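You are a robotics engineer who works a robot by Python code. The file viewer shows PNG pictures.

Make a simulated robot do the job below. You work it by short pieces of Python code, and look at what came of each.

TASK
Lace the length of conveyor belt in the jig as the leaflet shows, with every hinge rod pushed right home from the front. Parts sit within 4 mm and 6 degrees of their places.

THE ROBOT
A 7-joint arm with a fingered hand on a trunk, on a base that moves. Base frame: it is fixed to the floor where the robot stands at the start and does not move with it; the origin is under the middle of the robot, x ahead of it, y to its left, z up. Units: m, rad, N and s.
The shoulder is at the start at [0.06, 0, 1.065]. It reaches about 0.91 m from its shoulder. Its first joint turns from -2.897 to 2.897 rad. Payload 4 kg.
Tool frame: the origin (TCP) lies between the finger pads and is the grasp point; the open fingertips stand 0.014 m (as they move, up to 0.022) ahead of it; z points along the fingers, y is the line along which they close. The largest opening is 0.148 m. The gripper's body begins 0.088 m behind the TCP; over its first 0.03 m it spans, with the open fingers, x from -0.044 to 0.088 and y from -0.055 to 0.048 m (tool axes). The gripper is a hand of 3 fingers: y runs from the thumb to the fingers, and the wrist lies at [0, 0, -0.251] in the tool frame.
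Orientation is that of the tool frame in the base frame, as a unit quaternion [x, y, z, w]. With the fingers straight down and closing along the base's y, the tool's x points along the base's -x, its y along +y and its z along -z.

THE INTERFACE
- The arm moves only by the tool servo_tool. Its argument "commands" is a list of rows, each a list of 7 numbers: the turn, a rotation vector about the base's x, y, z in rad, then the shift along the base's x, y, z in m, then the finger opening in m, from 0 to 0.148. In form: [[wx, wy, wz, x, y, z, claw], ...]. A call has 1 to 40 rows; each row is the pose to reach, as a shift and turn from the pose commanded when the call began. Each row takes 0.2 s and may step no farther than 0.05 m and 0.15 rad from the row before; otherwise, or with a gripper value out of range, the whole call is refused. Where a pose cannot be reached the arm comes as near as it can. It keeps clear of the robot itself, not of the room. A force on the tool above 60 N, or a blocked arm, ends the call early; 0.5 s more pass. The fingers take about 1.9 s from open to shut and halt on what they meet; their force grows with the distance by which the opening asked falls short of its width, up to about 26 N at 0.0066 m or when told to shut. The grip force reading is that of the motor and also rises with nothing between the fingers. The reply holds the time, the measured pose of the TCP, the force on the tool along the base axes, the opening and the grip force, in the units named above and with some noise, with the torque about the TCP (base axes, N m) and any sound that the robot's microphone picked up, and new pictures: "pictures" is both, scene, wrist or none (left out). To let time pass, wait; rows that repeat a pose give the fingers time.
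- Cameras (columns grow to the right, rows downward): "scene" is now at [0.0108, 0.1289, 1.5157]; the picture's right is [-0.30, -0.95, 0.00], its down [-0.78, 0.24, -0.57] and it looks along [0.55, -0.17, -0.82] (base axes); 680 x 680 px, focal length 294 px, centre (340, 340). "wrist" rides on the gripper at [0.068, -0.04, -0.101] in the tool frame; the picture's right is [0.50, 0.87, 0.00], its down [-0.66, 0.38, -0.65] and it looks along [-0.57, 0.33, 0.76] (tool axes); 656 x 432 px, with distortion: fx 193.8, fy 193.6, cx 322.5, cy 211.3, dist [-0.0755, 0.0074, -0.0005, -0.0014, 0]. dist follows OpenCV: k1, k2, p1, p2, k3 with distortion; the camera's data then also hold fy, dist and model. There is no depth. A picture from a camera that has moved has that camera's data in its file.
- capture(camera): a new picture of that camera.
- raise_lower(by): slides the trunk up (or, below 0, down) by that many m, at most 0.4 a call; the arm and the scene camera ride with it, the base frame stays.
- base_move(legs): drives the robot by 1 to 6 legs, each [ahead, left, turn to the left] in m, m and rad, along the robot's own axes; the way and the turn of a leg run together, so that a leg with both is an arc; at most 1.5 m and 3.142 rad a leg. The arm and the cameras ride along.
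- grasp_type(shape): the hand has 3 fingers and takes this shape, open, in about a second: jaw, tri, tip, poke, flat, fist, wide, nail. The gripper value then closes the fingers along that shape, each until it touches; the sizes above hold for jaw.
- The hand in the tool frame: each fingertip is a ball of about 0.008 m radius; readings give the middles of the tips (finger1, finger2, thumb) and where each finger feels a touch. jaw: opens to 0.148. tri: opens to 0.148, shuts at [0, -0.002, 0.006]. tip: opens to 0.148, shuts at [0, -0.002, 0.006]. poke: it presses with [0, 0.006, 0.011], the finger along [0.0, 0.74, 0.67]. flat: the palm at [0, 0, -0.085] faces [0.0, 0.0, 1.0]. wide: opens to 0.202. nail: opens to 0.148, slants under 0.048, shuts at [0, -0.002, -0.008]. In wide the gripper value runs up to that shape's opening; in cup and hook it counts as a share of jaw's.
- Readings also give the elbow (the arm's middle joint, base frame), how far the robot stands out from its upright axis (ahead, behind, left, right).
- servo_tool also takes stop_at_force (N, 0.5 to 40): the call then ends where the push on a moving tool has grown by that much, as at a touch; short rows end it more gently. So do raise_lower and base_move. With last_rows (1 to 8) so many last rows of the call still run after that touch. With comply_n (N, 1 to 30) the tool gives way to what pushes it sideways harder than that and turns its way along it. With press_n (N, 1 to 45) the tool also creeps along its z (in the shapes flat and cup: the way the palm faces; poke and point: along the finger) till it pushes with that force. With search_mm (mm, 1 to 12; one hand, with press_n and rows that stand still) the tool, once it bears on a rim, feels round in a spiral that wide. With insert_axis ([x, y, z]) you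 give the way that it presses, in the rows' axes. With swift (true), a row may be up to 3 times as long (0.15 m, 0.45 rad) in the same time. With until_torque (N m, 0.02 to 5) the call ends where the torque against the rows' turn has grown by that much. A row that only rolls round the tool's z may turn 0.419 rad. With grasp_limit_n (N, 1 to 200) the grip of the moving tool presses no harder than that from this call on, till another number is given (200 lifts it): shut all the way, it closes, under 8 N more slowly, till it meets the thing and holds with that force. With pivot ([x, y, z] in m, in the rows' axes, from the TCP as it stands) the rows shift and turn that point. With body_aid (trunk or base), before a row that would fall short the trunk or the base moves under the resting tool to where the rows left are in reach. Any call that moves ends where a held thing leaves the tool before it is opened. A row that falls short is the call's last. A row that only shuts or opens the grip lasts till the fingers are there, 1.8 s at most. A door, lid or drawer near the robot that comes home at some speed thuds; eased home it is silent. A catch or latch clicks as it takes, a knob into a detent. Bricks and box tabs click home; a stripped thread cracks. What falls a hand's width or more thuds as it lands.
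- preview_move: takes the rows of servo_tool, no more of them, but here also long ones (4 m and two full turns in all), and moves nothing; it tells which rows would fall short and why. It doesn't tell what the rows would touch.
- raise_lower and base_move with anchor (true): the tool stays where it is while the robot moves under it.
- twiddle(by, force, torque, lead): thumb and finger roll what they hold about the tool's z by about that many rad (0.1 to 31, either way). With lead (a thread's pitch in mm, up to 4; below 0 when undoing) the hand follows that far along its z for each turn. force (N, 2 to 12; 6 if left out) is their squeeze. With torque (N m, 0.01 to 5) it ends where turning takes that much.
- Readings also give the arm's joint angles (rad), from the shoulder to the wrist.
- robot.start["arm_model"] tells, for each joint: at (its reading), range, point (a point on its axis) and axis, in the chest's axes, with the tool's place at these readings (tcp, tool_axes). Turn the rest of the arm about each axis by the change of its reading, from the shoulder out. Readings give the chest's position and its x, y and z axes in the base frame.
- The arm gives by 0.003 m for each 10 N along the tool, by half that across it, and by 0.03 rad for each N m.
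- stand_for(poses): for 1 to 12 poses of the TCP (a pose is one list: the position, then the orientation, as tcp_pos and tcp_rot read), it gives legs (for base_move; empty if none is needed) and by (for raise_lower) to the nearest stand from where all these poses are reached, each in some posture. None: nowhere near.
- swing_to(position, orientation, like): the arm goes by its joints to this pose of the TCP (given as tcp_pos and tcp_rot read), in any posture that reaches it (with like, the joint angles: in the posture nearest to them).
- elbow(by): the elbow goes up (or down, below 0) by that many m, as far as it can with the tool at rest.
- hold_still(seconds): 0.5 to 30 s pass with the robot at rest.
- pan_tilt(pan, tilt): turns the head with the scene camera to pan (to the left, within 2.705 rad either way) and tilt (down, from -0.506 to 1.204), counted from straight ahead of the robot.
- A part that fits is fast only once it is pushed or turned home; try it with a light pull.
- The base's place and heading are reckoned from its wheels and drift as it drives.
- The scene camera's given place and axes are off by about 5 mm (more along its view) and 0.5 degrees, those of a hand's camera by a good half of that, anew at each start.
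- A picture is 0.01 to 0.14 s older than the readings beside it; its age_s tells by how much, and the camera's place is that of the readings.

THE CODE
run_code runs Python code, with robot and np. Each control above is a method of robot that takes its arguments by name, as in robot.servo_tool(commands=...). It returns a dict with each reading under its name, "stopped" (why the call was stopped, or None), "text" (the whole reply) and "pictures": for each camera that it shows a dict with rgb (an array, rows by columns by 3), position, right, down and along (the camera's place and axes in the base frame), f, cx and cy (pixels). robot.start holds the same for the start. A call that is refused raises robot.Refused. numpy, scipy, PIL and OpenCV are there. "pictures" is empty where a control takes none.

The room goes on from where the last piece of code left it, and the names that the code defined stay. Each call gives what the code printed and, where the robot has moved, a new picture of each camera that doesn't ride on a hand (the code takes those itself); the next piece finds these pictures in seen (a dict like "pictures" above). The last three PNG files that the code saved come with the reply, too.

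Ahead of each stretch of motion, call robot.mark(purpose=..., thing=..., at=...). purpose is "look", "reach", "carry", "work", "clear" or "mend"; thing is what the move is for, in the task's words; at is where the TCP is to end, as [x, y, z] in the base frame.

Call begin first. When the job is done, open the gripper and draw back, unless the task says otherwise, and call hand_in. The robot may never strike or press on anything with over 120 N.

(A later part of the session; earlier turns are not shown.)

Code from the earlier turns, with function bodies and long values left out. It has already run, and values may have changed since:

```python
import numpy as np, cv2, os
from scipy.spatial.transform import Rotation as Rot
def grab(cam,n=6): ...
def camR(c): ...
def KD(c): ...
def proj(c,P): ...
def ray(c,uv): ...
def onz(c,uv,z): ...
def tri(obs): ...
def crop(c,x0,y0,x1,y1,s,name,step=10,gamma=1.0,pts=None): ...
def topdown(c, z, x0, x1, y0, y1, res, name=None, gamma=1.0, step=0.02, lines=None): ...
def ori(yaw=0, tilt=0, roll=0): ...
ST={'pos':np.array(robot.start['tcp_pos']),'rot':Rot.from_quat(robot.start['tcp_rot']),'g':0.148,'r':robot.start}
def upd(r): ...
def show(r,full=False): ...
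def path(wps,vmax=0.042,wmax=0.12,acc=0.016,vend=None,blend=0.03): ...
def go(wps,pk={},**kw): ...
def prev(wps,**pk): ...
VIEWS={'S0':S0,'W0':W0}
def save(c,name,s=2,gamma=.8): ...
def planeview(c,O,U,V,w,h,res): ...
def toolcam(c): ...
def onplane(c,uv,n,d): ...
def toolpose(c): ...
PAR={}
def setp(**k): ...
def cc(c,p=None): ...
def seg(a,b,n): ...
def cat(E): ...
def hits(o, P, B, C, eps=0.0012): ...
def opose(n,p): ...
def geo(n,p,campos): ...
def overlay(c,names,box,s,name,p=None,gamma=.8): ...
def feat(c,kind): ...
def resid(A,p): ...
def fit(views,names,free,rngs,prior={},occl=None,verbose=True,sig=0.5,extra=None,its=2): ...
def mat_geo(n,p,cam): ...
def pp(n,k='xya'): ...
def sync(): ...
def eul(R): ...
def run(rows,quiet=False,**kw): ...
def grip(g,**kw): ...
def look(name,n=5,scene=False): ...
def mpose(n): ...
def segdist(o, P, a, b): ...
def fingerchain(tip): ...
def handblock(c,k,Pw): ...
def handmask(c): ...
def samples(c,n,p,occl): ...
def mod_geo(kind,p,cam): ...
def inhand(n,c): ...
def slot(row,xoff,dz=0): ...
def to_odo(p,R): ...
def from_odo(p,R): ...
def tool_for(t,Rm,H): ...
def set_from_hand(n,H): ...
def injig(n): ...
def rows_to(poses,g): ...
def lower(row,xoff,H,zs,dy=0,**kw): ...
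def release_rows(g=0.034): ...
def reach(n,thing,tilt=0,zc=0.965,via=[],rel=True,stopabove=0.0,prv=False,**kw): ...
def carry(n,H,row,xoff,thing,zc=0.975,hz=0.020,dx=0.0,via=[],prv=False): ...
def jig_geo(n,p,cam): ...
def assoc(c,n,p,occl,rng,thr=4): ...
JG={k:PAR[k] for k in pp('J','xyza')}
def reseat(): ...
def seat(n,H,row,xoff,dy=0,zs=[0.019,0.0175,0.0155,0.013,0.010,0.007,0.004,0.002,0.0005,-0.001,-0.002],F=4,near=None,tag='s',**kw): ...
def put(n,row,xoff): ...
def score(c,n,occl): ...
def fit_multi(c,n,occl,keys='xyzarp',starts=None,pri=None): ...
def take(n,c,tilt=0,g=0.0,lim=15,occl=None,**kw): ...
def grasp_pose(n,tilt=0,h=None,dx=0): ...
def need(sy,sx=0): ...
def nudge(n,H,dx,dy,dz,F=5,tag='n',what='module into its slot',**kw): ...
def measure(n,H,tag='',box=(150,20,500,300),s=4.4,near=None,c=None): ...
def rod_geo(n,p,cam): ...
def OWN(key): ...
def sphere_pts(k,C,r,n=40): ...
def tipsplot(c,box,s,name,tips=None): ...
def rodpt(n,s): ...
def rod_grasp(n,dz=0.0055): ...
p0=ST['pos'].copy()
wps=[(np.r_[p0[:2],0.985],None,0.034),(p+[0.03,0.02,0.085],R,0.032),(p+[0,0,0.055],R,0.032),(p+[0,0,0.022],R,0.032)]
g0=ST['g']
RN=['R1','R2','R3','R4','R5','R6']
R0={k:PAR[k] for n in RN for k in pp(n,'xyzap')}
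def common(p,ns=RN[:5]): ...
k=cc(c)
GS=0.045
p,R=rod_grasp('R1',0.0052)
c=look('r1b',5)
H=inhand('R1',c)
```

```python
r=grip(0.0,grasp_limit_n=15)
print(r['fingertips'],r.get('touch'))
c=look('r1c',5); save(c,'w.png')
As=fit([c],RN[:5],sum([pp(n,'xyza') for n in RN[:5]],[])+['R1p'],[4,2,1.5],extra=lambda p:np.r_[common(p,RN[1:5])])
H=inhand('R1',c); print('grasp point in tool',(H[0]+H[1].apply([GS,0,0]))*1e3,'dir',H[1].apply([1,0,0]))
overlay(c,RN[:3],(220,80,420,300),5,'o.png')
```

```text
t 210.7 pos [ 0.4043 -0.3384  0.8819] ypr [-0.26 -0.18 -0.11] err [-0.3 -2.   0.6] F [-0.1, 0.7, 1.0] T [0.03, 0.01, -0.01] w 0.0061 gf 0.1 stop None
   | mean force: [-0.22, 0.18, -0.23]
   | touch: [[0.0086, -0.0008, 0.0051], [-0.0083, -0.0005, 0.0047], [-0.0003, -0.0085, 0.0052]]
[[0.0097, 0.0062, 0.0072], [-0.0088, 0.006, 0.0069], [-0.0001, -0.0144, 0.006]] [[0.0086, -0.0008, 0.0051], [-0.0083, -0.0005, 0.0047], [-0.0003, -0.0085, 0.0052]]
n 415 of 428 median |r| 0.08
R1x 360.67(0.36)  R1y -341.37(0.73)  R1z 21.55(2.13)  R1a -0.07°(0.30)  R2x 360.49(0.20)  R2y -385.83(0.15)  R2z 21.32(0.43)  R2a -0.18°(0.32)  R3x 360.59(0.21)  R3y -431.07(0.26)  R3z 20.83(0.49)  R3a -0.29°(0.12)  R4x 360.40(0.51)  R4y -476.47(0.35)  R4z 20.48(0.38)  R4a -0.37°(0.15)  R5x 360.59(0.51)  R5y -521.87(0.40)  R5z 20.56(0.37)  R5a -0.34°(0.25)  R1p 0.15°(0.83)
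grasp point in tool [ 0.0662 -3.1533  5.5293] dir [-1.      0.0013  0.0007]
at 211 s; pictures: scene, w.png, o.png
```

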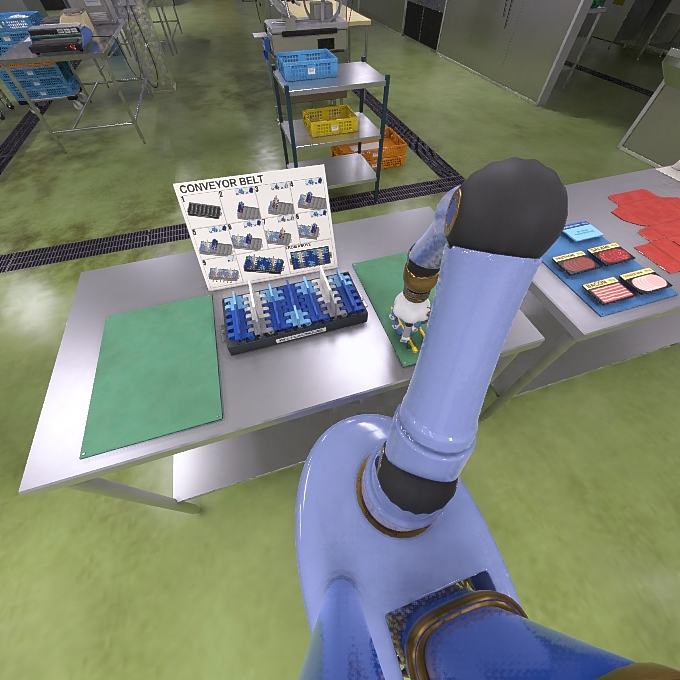

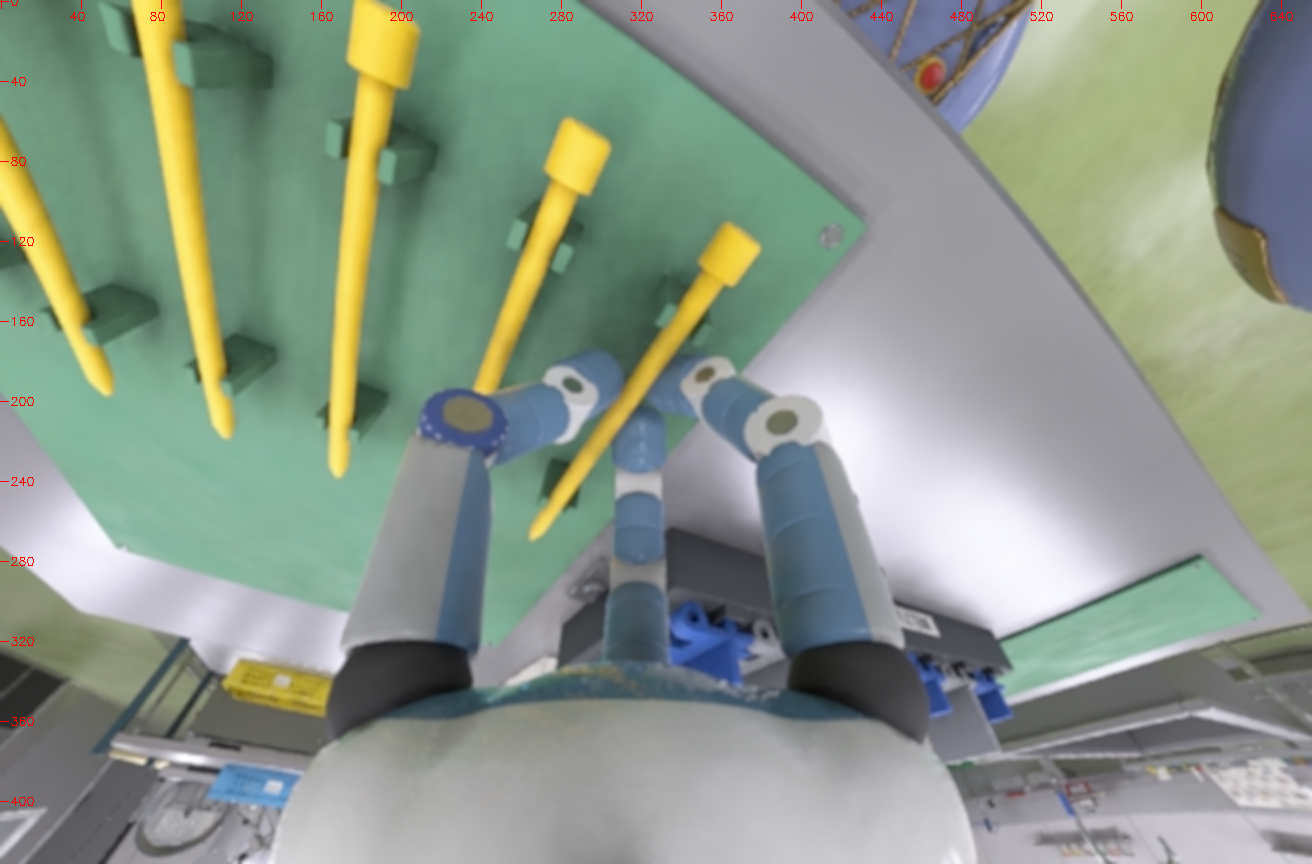

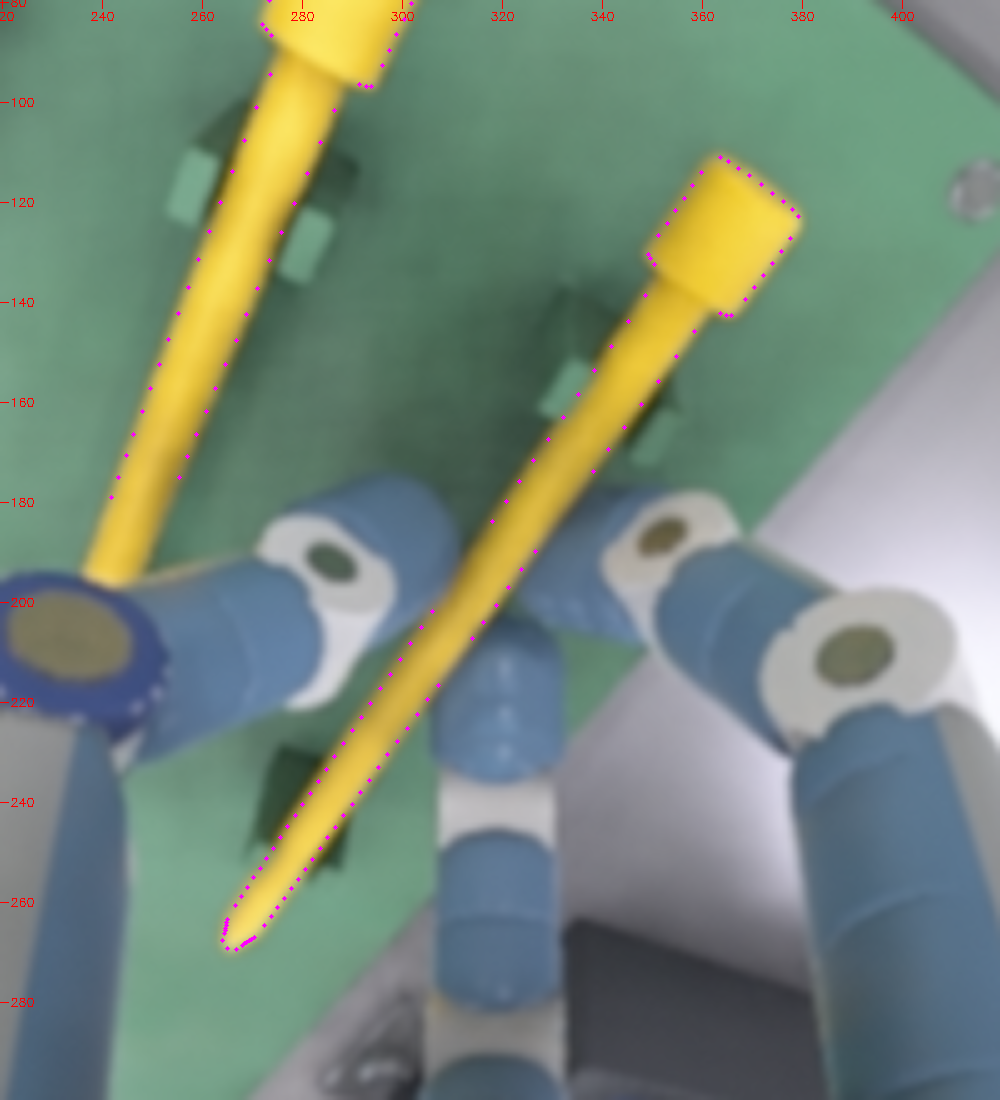

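```python
r=grip(0.0)
print(r['fingertips'],r.get('touch'))
c=look('r1d',5)
As=fit([c],RN[:5],sum([pp(n,'xyza') for n in RN[:5]],[])+['R1p'],[4,2,1.5],extra=lambda p:np.r_[common(p,RN[1:5])])
H=inhand('R1',c); print('grasp point in tool',(H[0]+H[1].apply([GS,0,0]))*1e3,'dir',H[1].apply([1,0,0]))
overlay(c,RN[:3],(220,80,420,300),5,'o.png')
```

```text
t 211.3 pos [ 0.4043 -0.3388  0.8819] ypr [-0.27 -0.19 -0.1 ] err [-0.3 -2.4  0.6] F [0.0, 0.0, -0.8] T [-0.02, 0.0, -0.03] w 0.0046 gf 0.0 stop None
   | mean force: [-0.45, 0.78, 0.14]
[[0.005, 0.0025, 0.0051], [-0.0049, 0.0025, 0.0042], [0.0006, -0.0083, 0.0041]] None
n 352 of 423 median |r| 0.10
R1x 364.67(1.88)  R1y -336.64(6.11)  R1z 7.25(16.58)  R1a -1.40°(2.38)  R2x 360.51(0.20)  R2y -385.99(0.15)  R2z 21.35(0.42)  R2a -0.20°(0.30)  R3x 360.63(0.21)  R3y -431.21(0.25)  R3z 20.89(0.46)  R3a -0.27°(0.11)  R4x 360.43(0.51)  R4y -476.63(0.35)  R4z 20.51(0.38)  R4a -0.37°(0.15)  R5x 360.61(0.51)  R5y -522.03(0.40)  R5z 20.59(0.37)  R5a -0.36°(0.25)  R1p -4.39°(6.34)
grasp point in tool [-3.778   0.9147 16.2528] dir [-0.9967 -0.0218 -0.0782]
at 211 s; pictures: scene, o.png
```

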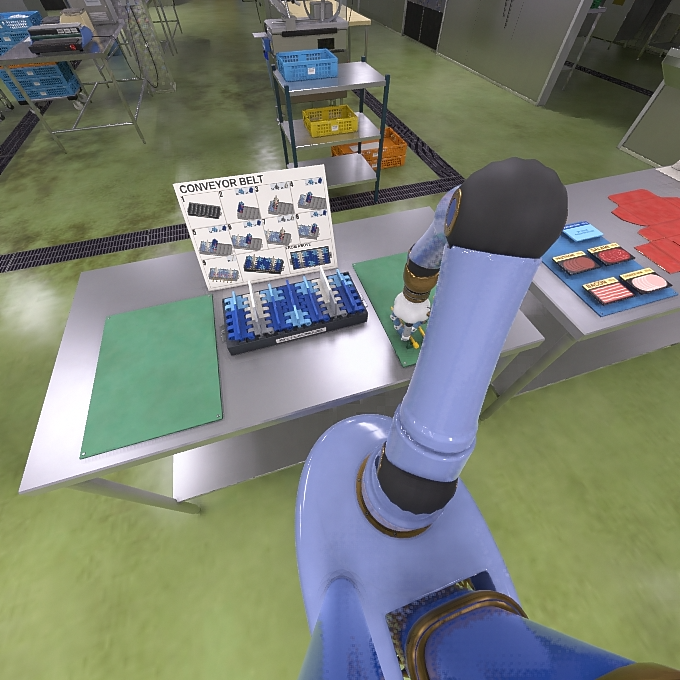

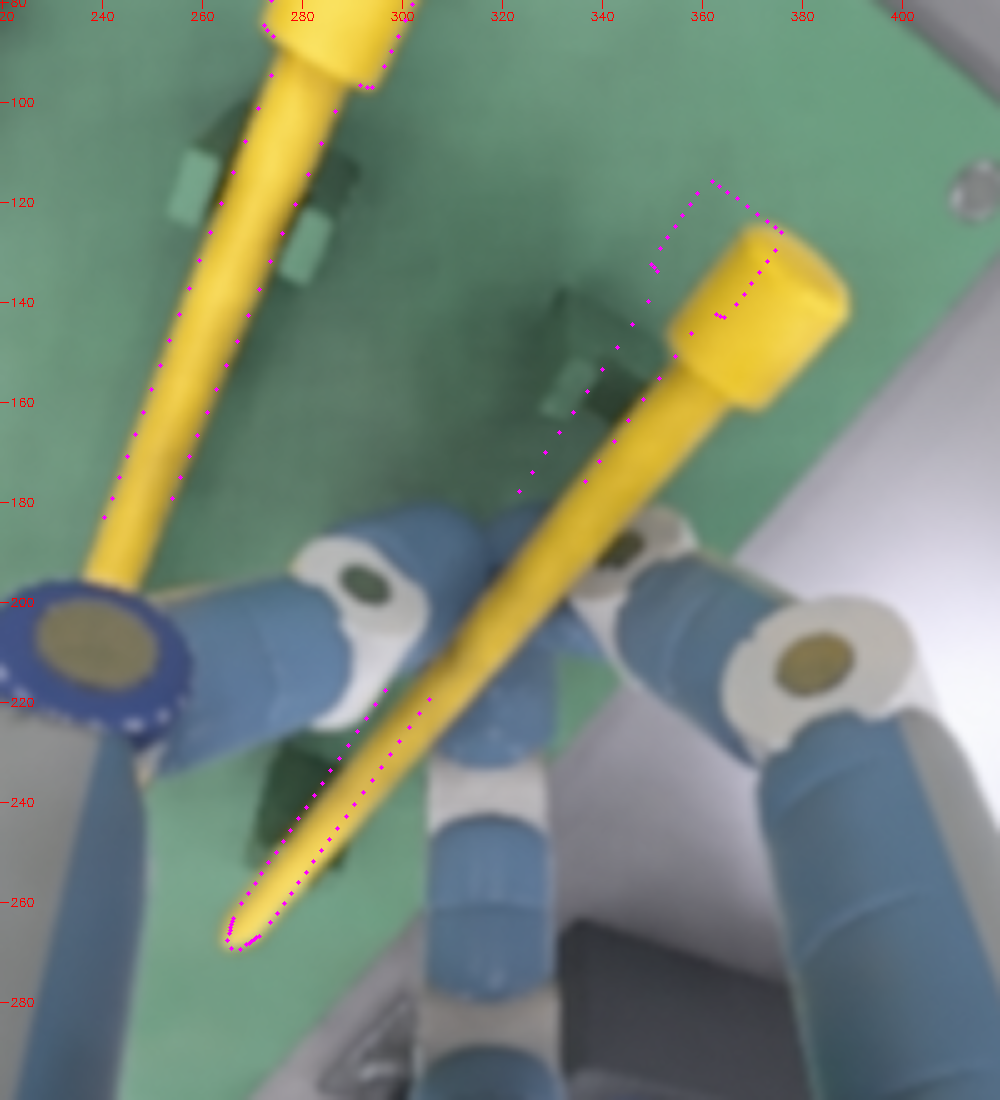

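```python
c=VIEWS['r1d']
setp(R1x=0.3612,R1y=-0.3413,R1z=0.0215+0.014,R1a=0.0,R1p=np.radians(6.0))
def ex(p):
    t,R=opose('R1',p); q=t+R@np.array([0.115,0,0])
    return np.r_[(q[1]+0.3414)/0.0015,(q[2]-0.8775)/0.003]
As=fit([c],['R1'],pp('R1','xyzap'),[10,6,4,2,1.5],extra=ex)
for s in (0.017,0.045,0.115): print(s,rodpt('R1',s))
H=inhand('R1',c); print('grasp point in tool',(H[0]+H[1].apply([GS,0,0]))*1e3,'dir',H[1].apply([1,0,0]))
overlay(c,RN[:3],(220,80,420,300),5,'o.png')
```

```text
n 114 of 114 median |r| 0.11
R1x 361.73(0.38)  R1y -340.83(0.69)  R1z 39.89(1.63)  R1a -0.37°(0.29)  R1p 7.34°(0.62)
0.017 [ 0.3786 -0.3409  0.8927]
0.045 [ 0.4064 -0.3411  0.8891]
0.115 [ 0.4758 -0.3416  0.8802]
grasp point in tool [-0.583  -2.5519 -7.1862] dir [-0.992  -0.0033  0.1259]
at 211 s; pictures: o.png
```

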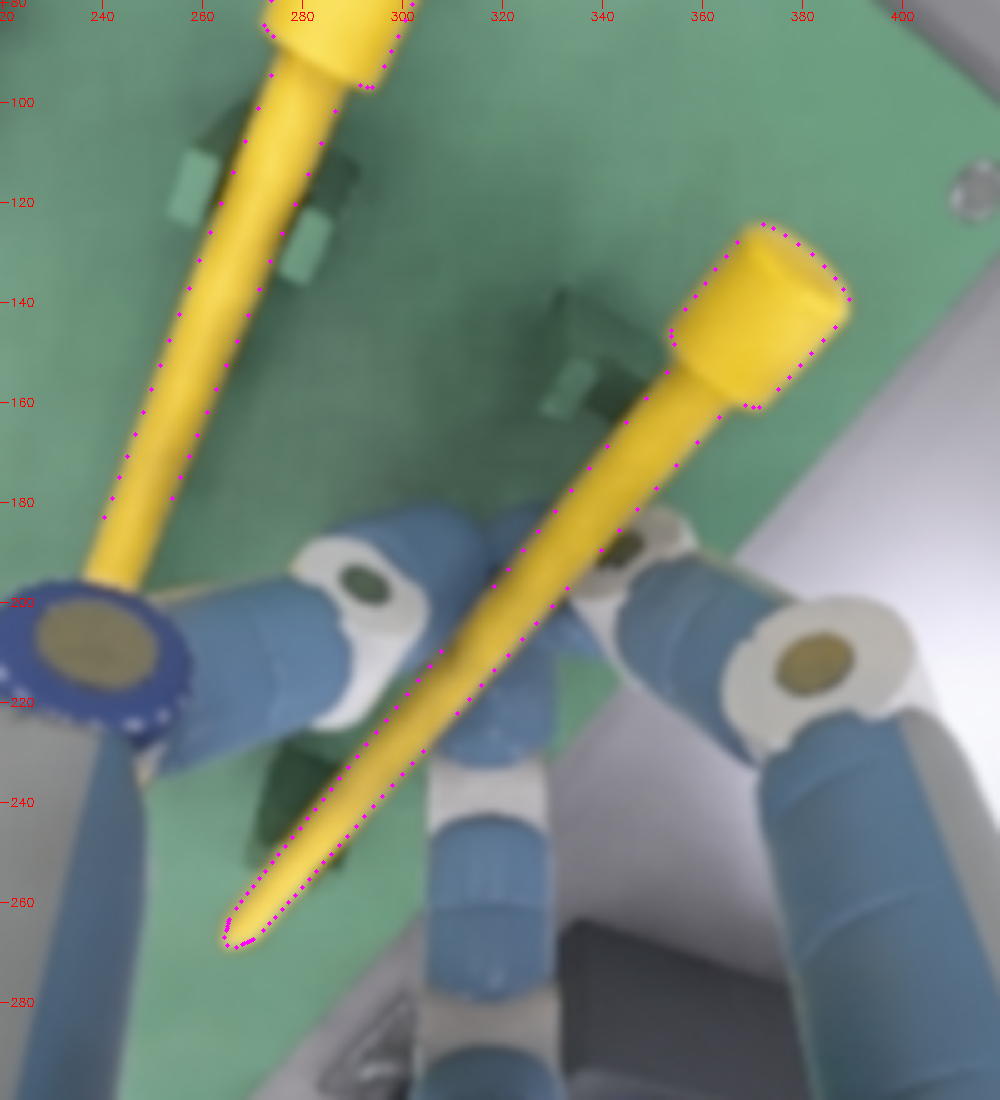

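```python
p0=ST['pos'].copy()
robot.mark(purpose='mend',thing='hinge rod 1',at=[float(p0[0]),float(p0[1]),float(p0[2]+0.0028)])
rows=[[0,0,0,0,0,0,0.0035],[0,0,0,0,0,0,0.007],[0,0,0,0,0,0,0.0105],[0,0,0,0,0,0,0.014],[0,0,0,0,0,0.001,0.0175],[0,0,0,0,0,0.0028,0.021]]
r=run(rows)
print(r['fingertips'],r.get('touch'))
c=look('r1e',5)
setp(R1x=0.3606,R1y=-0.3412,R1z=0.0215,R1a=0.0,R1p=0.0)
As=fit([c],RN[:5],sum([pp(n,'xyza') for n in RN[:5]],[]),[6,4,2,1.5],extra=lambda p:np.r_[common(p,RN[1:5]),(p['R1z']-p['R2z']-0.0003)/0.0005])
H=inhand('R1',c); print('grasp point in tool',(H[0]+H[1].apply([GS,0,0]))*1e3,'dir',H[1].apply([1,0,0]))
overlay(c,RN[:3],(220,80,420,300),5,'o.png')
```

```text
t 213.2 pos [ 0.4032 -0.3383  0.885 ] ypr [-0.17 -0.14 -0.06] err [-1.4 -1.9  0.9] F [0.3, 0.0, 0.1] T [-0.01, -0.02, 0.0] w 0.0215 gf 0.0 stop None
[[0.0159, 0.008, 0.0057], [-0.0157, 0.0091, 0.006], [-0.0007, -0.0182, 0.0059]] None
n 414 of 427 median |r| 0.09
R1x 364.13(0.39)  R1y -340.42(0.26)  R1z 21.25(0.58)  R1a -0.49°(0.15)  R2x 359.59(0.20)  R2y -385.76(0.16)  R2z 21.00(0.42)  R2a -0.10°(0.33)  R3x 359.74(0.22)  R3y -431.00(0.27)  R3z 20.57(0.53)  R3a -0.19°(0.13)  R4x 359.53(0.51)  R4y -476.39(0.35)  R4z 20.18(0.39)  R4a -0.29°(0.16)  R5x 359.73(0.51)  R5y -521.77(0.40)  R5z 20.24(0.37)  R5a -0.25°(0.24)
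grasp point in tool [-4.4664 -2.6998  8.7848] dir [-1.     -0.0076 -0.001 ]
at 213 s; pictures: scene, o.png
```

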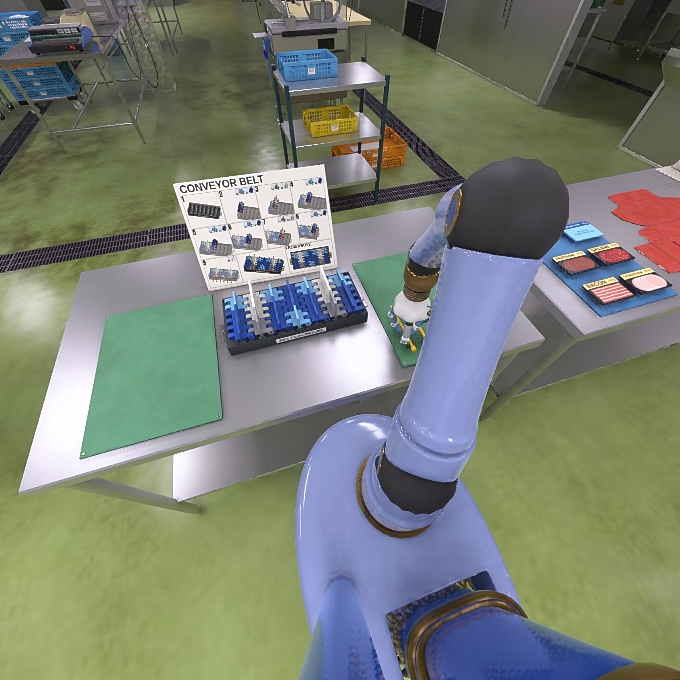

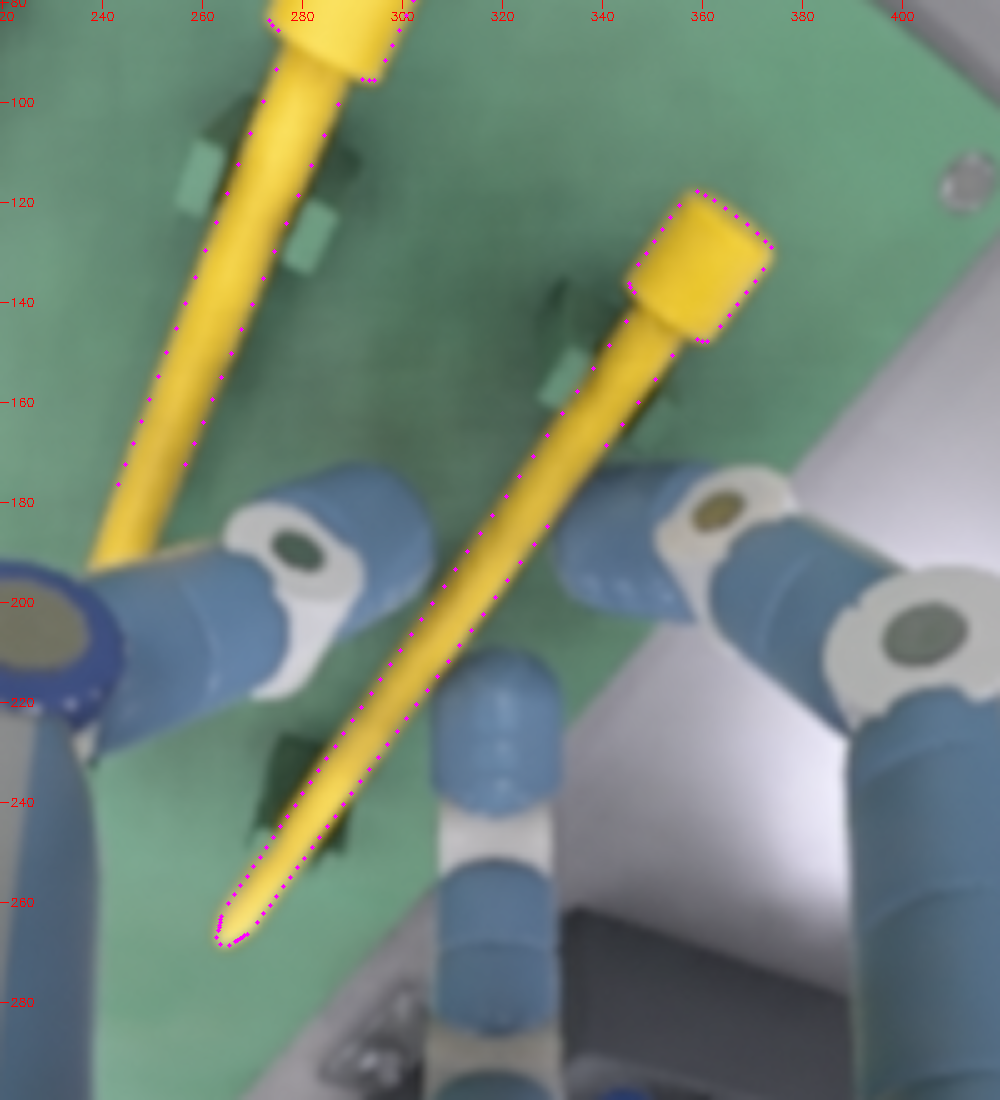

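```python
robot.mark(purpose='reach',thing='hinge rod 1',at=[float(v) for v in ST['pos']])
r=grip(0.0,grasp_limit_n=6)
print(r['fingertips'],r.get('touch'))
c=look('r1f',5)
As=fit([c],RN[:5],sum([pp(n,'xyza') for n in RN[:5]],[])+['R1p'],[6,4,2,1.5],extra=lambda p:np.r_[common(p,RN[1:5])])
H=inhand('R1',c); print('grasp point in tool',(H[0]+H[1].apply([GS,0,0]))*1e3,'dir',H[1].apply([1,0,0]))
overlay(c,RN[:3],(220,80,420,300),5,'o.png')
```

```text
t 214.3 pos [ 0.4031 -0.338   0.8849] ypr [-0.17 -0.13 -0.09] err [-1.6 -1.6  0.7] F [-1.3, 1.2, 1.2] T [0.03, -0.01, -0.03] w 0.0091 gf 5.1 stop None
   | mean force: [0.19, 0.07, 0.26]
   | touch: [[0.0065, -0.0018, 0.0066], -, [0.001, -0.008, 0.0059]]
[[0.0071, 0.0053, 0.007], [-0.0109, 0.0074, 0.0048], [0.0004, -0.0152, 0.0057]] [[0.0065, -0.0018, 0.0066], None, [0.001, -0.008, 0.0059]]
n 419 of 429 median |r| 0.10
R1x 364.79(0.49)  R1y -341.30(0.77)  R1z 20.68(2.34)  R1a 0.02°(0.31)  R2x 359.41(0.20)  R2y -385.62(0.16)  R2z 21.01(0.45)  R2a -0.11°(0.32)  R3x 359.56(0.22)  R3y -430.86(0.27)  R3z 20.55(0.53)  R3a -0.18°(0.12)  R4x 359.35(0.51)  R4y -476.23(0.35)  R4z 20.18(0.40)  R4a -0.28°(0.15)  R5x 359.55(0.51)  R5y -521.61(0.40)  R5z 20.22(0.38)  R5a -0.26°(0.25)  R1p -0.12°(0.89)
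grasp point in tool [-5.2884 -3.4079  9.1398] dir [-1.      0.0013 -0.0036]
at 214 s; pictures: scene, o.png
```

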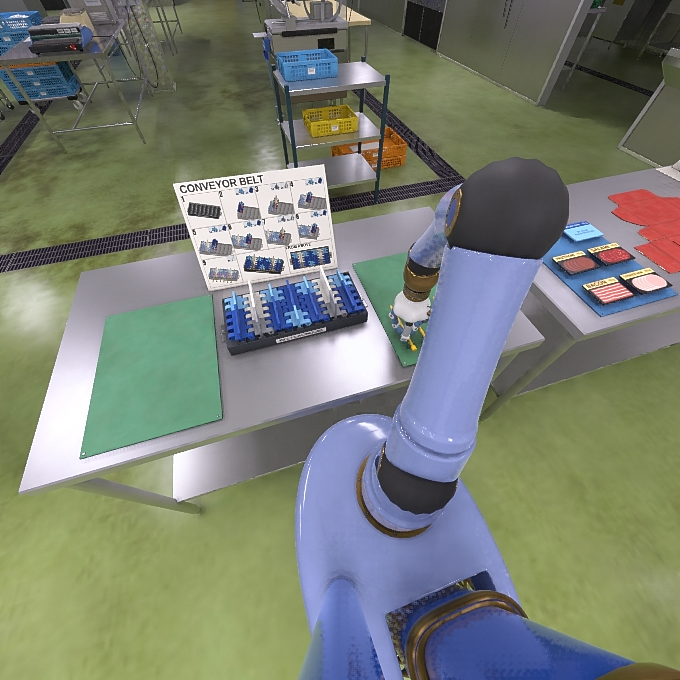

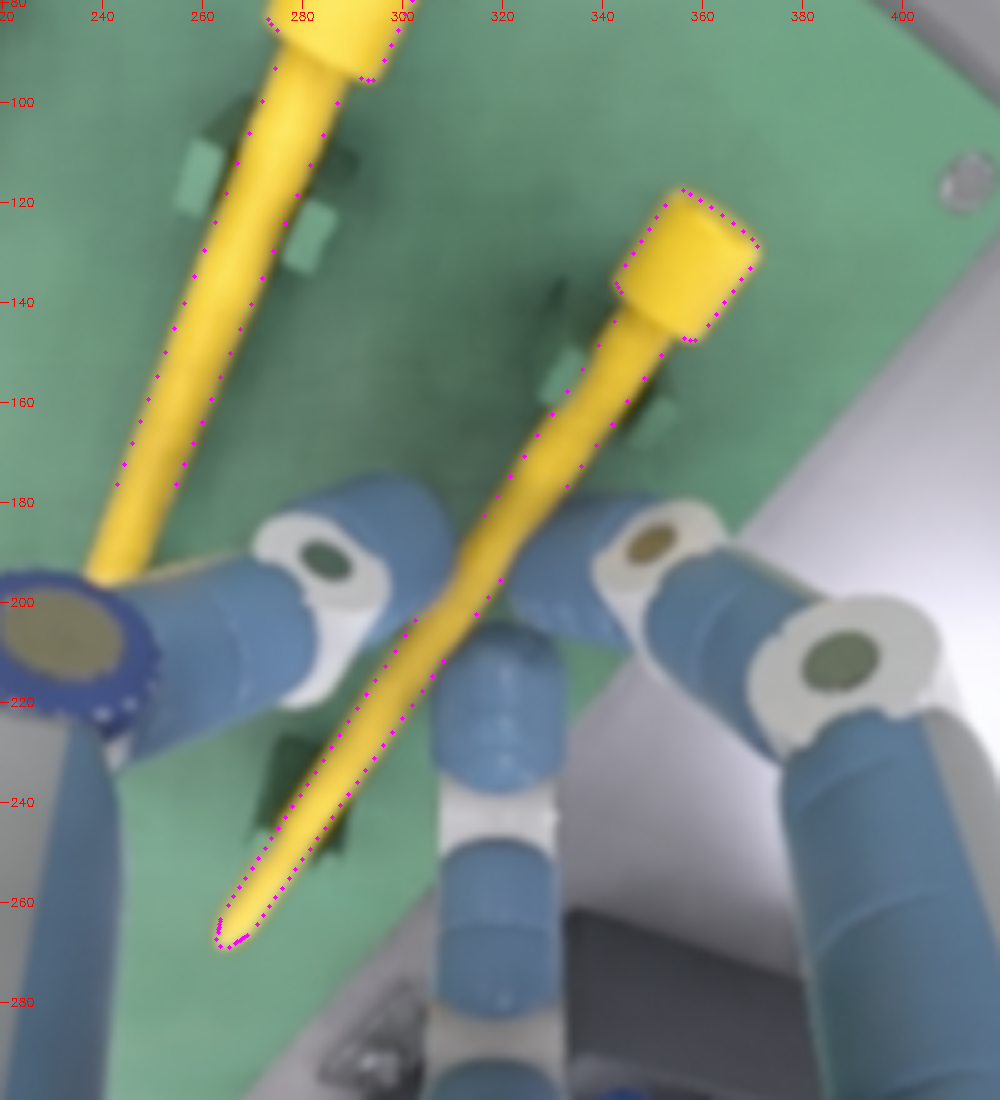

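```python
r=grip(0.0,grasp_limit_n=8)
print(r['fingertips'],r.get('touch'))
c=look('r1g',5)
As=fit([c],RN[:5],sum([pp(n,'xyza') for n in RN[:5]],[])+['R1p'],[6,4,2,1.5],extra=lambda p:np.r_[common(p,RN[1:5])])
H=inhand('R1',c); print('grasp point in tool',(H[0]+H[1].apply([GS,0,0]))*1e3,'dir',H[1].apply([1,0,0]))
overlay(c,RN[:3],(220,80,420,300),5,'o.png')
```

```text
t 214.8 pos [ 0.4032 -0.3382  0.8849] ypr [-0.16 -0.13 -0.07] err [-1.4 -1.8  0.8] F [-0.1, 0.4, -0.5] T [-0.01, -0.02, -0.01] w 0.0077 gf 8.0 stop None
   | mean force: [0.34, 0.54, -0.01]
   | touch: [[0.0027, 0.0019, 0.0049], [-0.0045, 0.0015, 0.0054], [0.0, -0.0078, 0.0065]]
[[0.0048, 0.0049, 0.005], [-0.0067, 0.0049, 0.0041], [0.0001, -0.0137, 0.0063]] [[0.0027, 0.0019, 0.0049], [-0.0045, 0.0015, 0.0054], [0.0, -0.0078, 0.0065]]
n 417 of 429 median |r| 0.10
R1x 365.49(0.52)  R1y -341.33(0.79)  R1z 21.64(2.37)  R1a 0.01°(0.32)  R2x 359.51(0.20)  R2y -385.75(0.16)  R2z 21.04(0.44)  R2a -0.11°(0.31)  R3x 359.63(0.22)  R3y -431.01(0.26)  R3z 20.58(0.50)  R3a -0.18°(0.12)  R4x 359.43(0.51)  R4y -476.39(0.35)  R4z 20.21(0.39)  R4a -0.28°(0.15)  R5x 359.64(0.51)  R5y -521.75(0.40)  R5z 20.27(0.38)  R5a -0.27°(0.25)  R1p 0.27°(0.89)
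grasp point in tool [-5.8535 -3.248   8.5012] dir [-1.      0.001   0.0034]
at 215 s; pictures: scene, o.png
```

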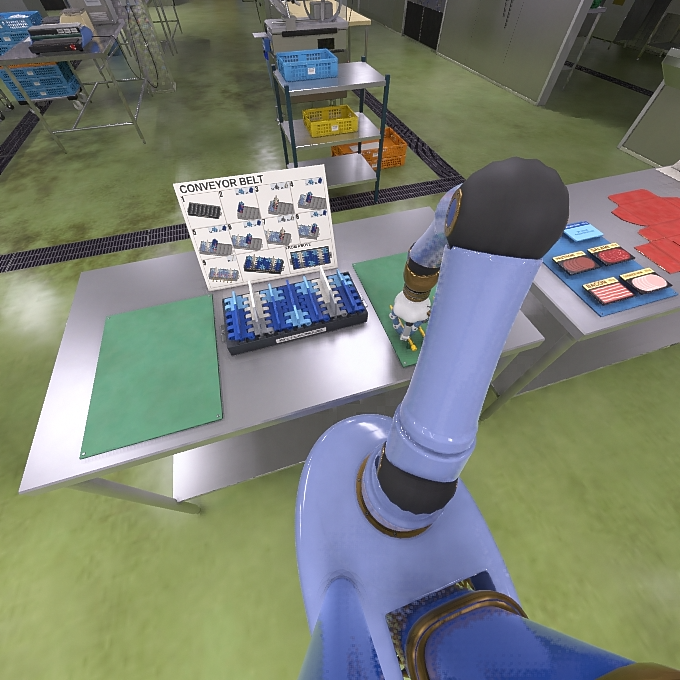

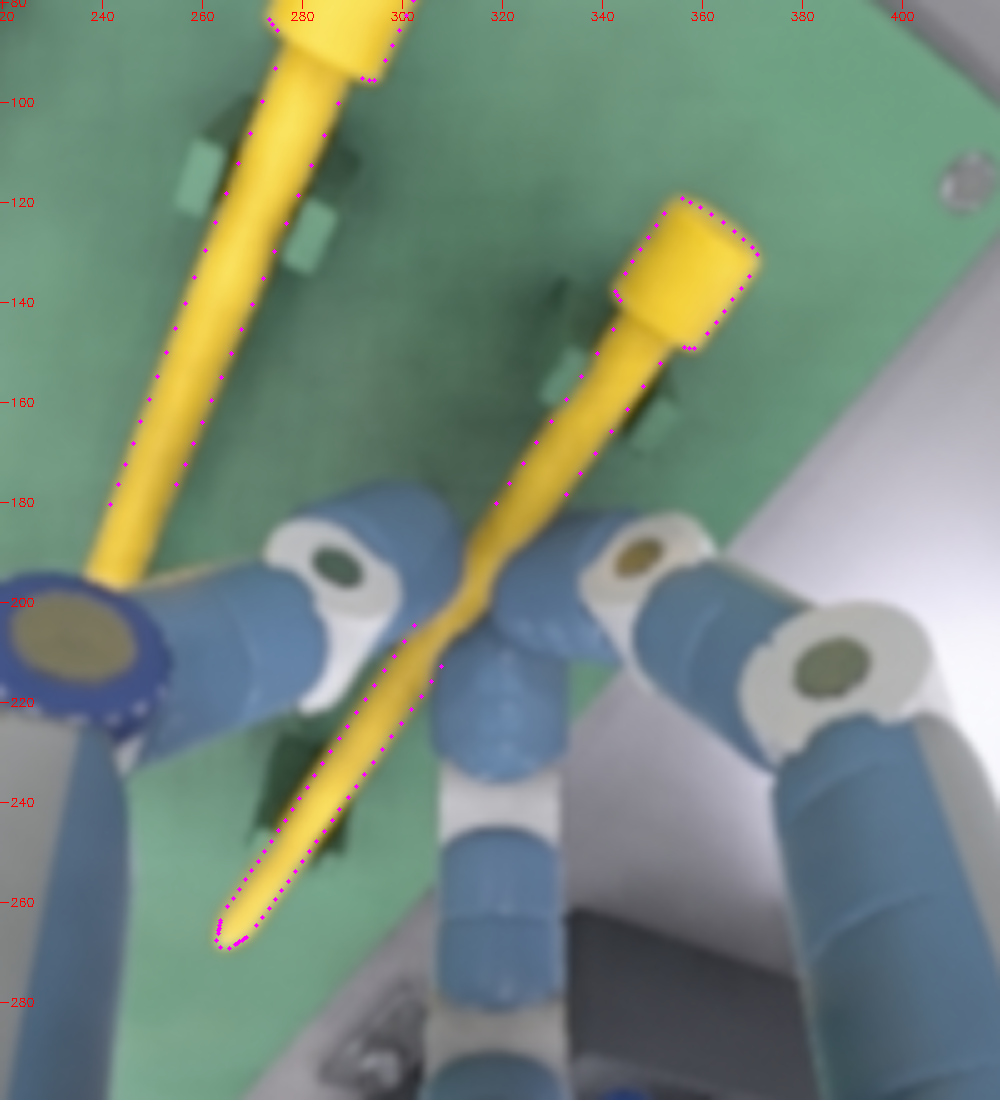

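```python
HR={}
def set_hold(n,c):
    H=inhand(n,c); d=H[1].apply([1,0,0]); s=-H[0][0]/d[0]; G=H[0]+s*d
    HR[n]=dict(H=H,s=s,G=G); print('held at s %.1f'%(s*1e3),'G',G*1e3,'dir',d)
# level in the cradle
c=VIEWS['r1g']; PAR['R1p']=0.0
As=fit([c],RN[:5],sum([pp(n,'xyza') for n in RN[:5]],[]),[2,1.5],extra=lambda p:np.r_[common(p,RN[1:5])],verbose=False)
set_hold('R1',c)
HZ=0.0088; FX=-0.0765
def hole(k,x=0.0):
    t,R=slot(k+0.5,FX+x,HZ); return t,R
def rod_target(n,k,depth,roll=0.0,dy=0,dz=0,pitch=0.0):
    t,R=hole(k,depth); t=t+[0,dy,dz]; H=HR[n]['H']
    d=R.apply([np.cos(pitch),0,-np.sin(pitch)])
    R0=ori(np.degrees(PAR['Ja']),0,roll); d0=R0.apply(H[1].apply([1,0,0]))
    v=np.cross(d0,d); Rt=Rot.from_rotvec(v/max(np.linalg.norm(v),1e-9)*np.arcsin(np.linalg.norm(v)))*R0
    tip=H[0]+H[1].apply([PAR['ql'],0,0])
    return to_odo(t-Rt.apply(tip),Rt)
p,R=rod_target('R1',1,-0.009); print(p,eul(R))
p0=ST['pos'].copy()
wps=[(p0+[0,0,0.03],None,None),(np.array([0.368,p0[1]+0.05,0.935]),R,None),(np.array([0.368,p[1]-0.03,0.925]),R,None),(p+[-0.012,0,0],R,None),(p,R,None)]
prev(wps,vmax=0.045,acc=0.012)
for n in ['D1','G1','D2','L2','D4','G2','D5']: print(n,injig(n))
```

```text
held at s 39.0 G [ 0.     -3.1202  8.894 ] dir [-1.     -0.0005 -0.0013]
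[0.3852 0.0588 0.9057] [ 0.0096  0.     -0.0734]
14 rows; every row is in reach
fingertips at the last pose, as now bent (base frame): [[0.381, 0.064, 0.9], [0.393, 0.064, 0.901], [0.386, 0.046, 0.899]]
D1 row 1 x -26.00 dy 0.00 z 1.00 yaw 0.00 pitch 0.00 roll 0.00
G1 row 2 x -50.50 dy 0.00 z 1.00 yaw 0.00 pitch 0.00 roll 0.00
D2 row 3 x -25.50 dy 0.00 z 1.00 yaw 0.00 pitch 0.00 roll 0.00
L2 row 5 x 49.80 dy -0.00 z 1.00 yaw 0.00 pitch 0.00 roll 0.00
D4 row 5 x -26.40 dy -0.00 z 1.00 yaw 0.00 pitch 0.00 roll 0.00
G2 row 6 x -51.00 dy -0.00 z 1.00 yaw 0.00 pitch 0.00 roll 0.00
D5 row 7 x -25.80 dy 0.00 z 1.00 yaw 0.00 pitch 0.00 roll 0.00
at 215 s; pictures: scene
```

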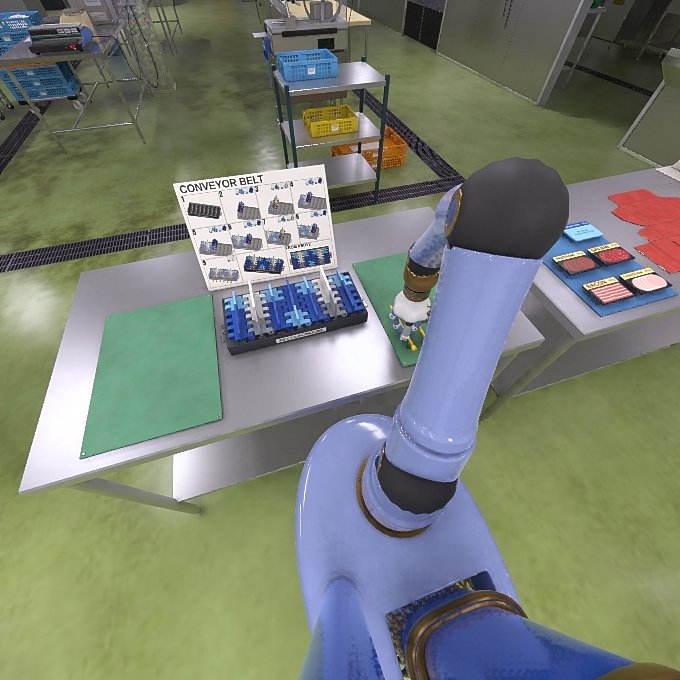

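```python
def hold_prior(n,c,sy=0.0005,sz=0.0007,sx=0.003):
    def ex(p):
        pc,Rc=toolpose(c); pc,Rc=from_odo(pc,Rc); t,Rm=opose(n,p)
        q=Rc.inv().apply(t+Rm@np.array([HR[n]['s'],0,0])-pc)-HR[n]['G']
        return q/np.array([sx,sy,sz])
    return ex
def fit_held(n,c,rngs=[8,5,3,2,1.5],occl=None,show=True):
    set_from_hand(n,HR[n]['H']); PAR[n+'r']=0.0
    As=fit([c],[n],pp(n,'xyzap'),rngs,extra=hold_prior(n,c),occl=occl)
    H=inhand(n,c); HR[n]['H']=H; d=H[1].apply([1,0,0])
    print('G now',(H[0]+HR[n]['s']*d)*1e3,'dir',d,'tip',(H[0]+PAR['ql']*d)*1e3)
    return H
robot.mark(purpose='carry',thing='hinge rod 1',at=[float(v) for v in p])
r=go([(p0+[0,0,0.016],None,None)],pk=dict(vmax=0.012,acc=0.005))
print(r['fingertips'],r.get('touch'))
c=look('r1h',5); H=fit_held('R1',c)
overlay(c,['R1'],(220,80,420,300),5,'o.png')
```

```text
t 215.9 pos [ 0.4042 -0.3395  0.8986] ypr [-0.19 -0.15 -0.01] err [-0.4 -3.1 -1.6] F [0.1, -0.3, -0.5] T [0.05, 0.0, 0.03] w 0.0077 gf 7.6 stop None
   | touch: [[0.0024, 0.002, 0.0049], -, [0.0001, -0.0082, 0.0061]]
[[0.0048, 0.0049, 0.005], [-0.0067, 0.0049, 0.0041], [0.0001, -0.0137, 0.0063]] [[0.0024, 0.002, 0.0049], None, [0.0001, -0.0082, 0.0061]]
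n 105 of 106 median |r| 0.11
R1x 366.57(0.31)  R1y -342.38(0.32)  R1z 35.70(0.84)  R1a -0.24°(0.22)  R1p 1.43°(0.55)
G now [ 0.087  -3.1974  8.8729] dir [-0.9997 -0.003   0.0249] tip [-111.4263   -3.5278   11.6521]
at 216 s; pictures: scene, o.png
```

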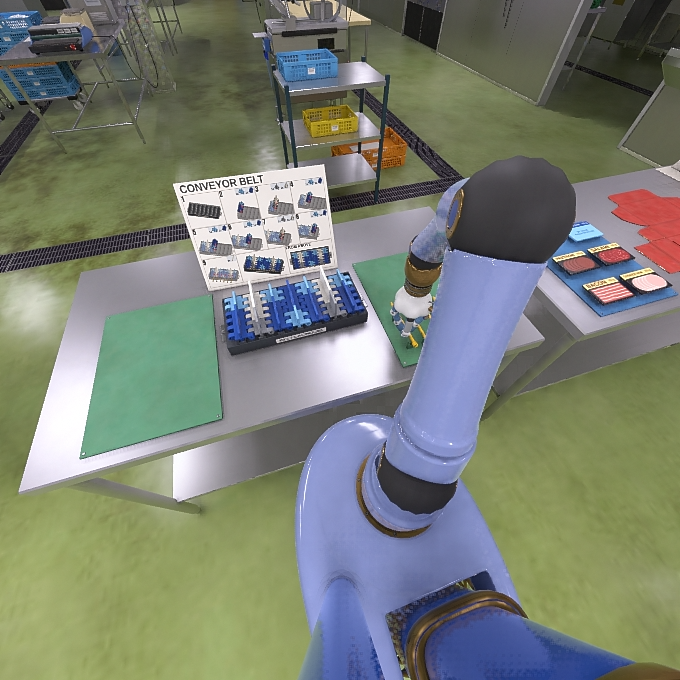

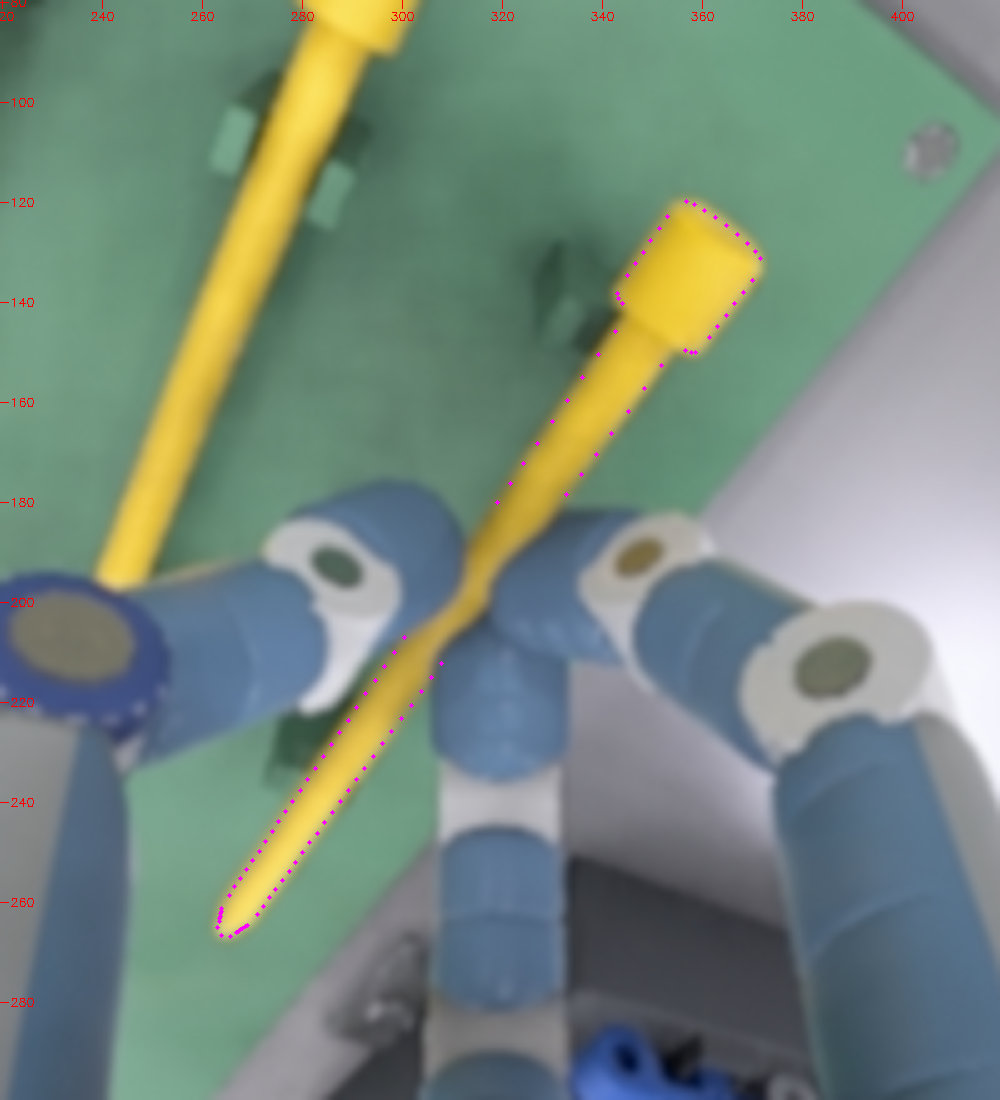

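```python
p,R=rod_target('R1',1,-0.009); print(p,eul(R))
p0=ST['pos'].copy()
wps=[(p0+[-0.01,0.005,0.02],None,None),(np.array([0.368,p0[1]+0.06,0.935]),R,None),(np.array([0.368,p[1]-0.04,0.925]),R,None),(p+[-0.012,0,0],R,None),(p,R,None)]
robot.mark(purpose='carry',thing='hinge rod 1',at=[float(v) for v in p])
r=go(wps,pk=dict(vmax=0.045,acc=0.010))
print(r['fingertips'],r.get('touch'))
c=look('h1a',6,scene=True); H=fit_held('R1',c)
save(c,'w.png')
setp(**JG); reseat()
overlay(c,['R1','J','D1','G1','D2'],(220,220,320,320),10,'o.png')
```

```text
[0.3851 0.0589 0.9057] [ 0.1491 -0.0021  1.4277]
t 219.3 pos [0.3836 0.0609 0.9067] ypr [-0.25  0.32  1.32] err [-1.9 -1.2 -0.5] F [-0.1, -0.7, 0.7] T [-0.03, 0.0, -0.01] w 0.0077 gf 8.3 stop None
   | touch: [-, -, [0.0001, -0.008, 0.007]]
[[0.0048, 0.0049, 0.005], [-0.0067, 0.0049, 0.0041], [0.0001, -0.0137, 0.0063]] [None, None, [0.0001, -0.008, 0.007]]
n 105 of 106 median |r| 0.19
R1x 345.49(0.31)  R1y 57.79(0.32)  R1z 42.71(0.84)  R1a -0.10°(0.23)  R1p 0.18°(0.58)
G now [-0.1143 -3.3166  9.1142] dir [-0.9997  0.0005  0.0261] tip [-111.6248   -3.2617   12.0205]
at 219 s; pictures: scene, w.png, o.png
```

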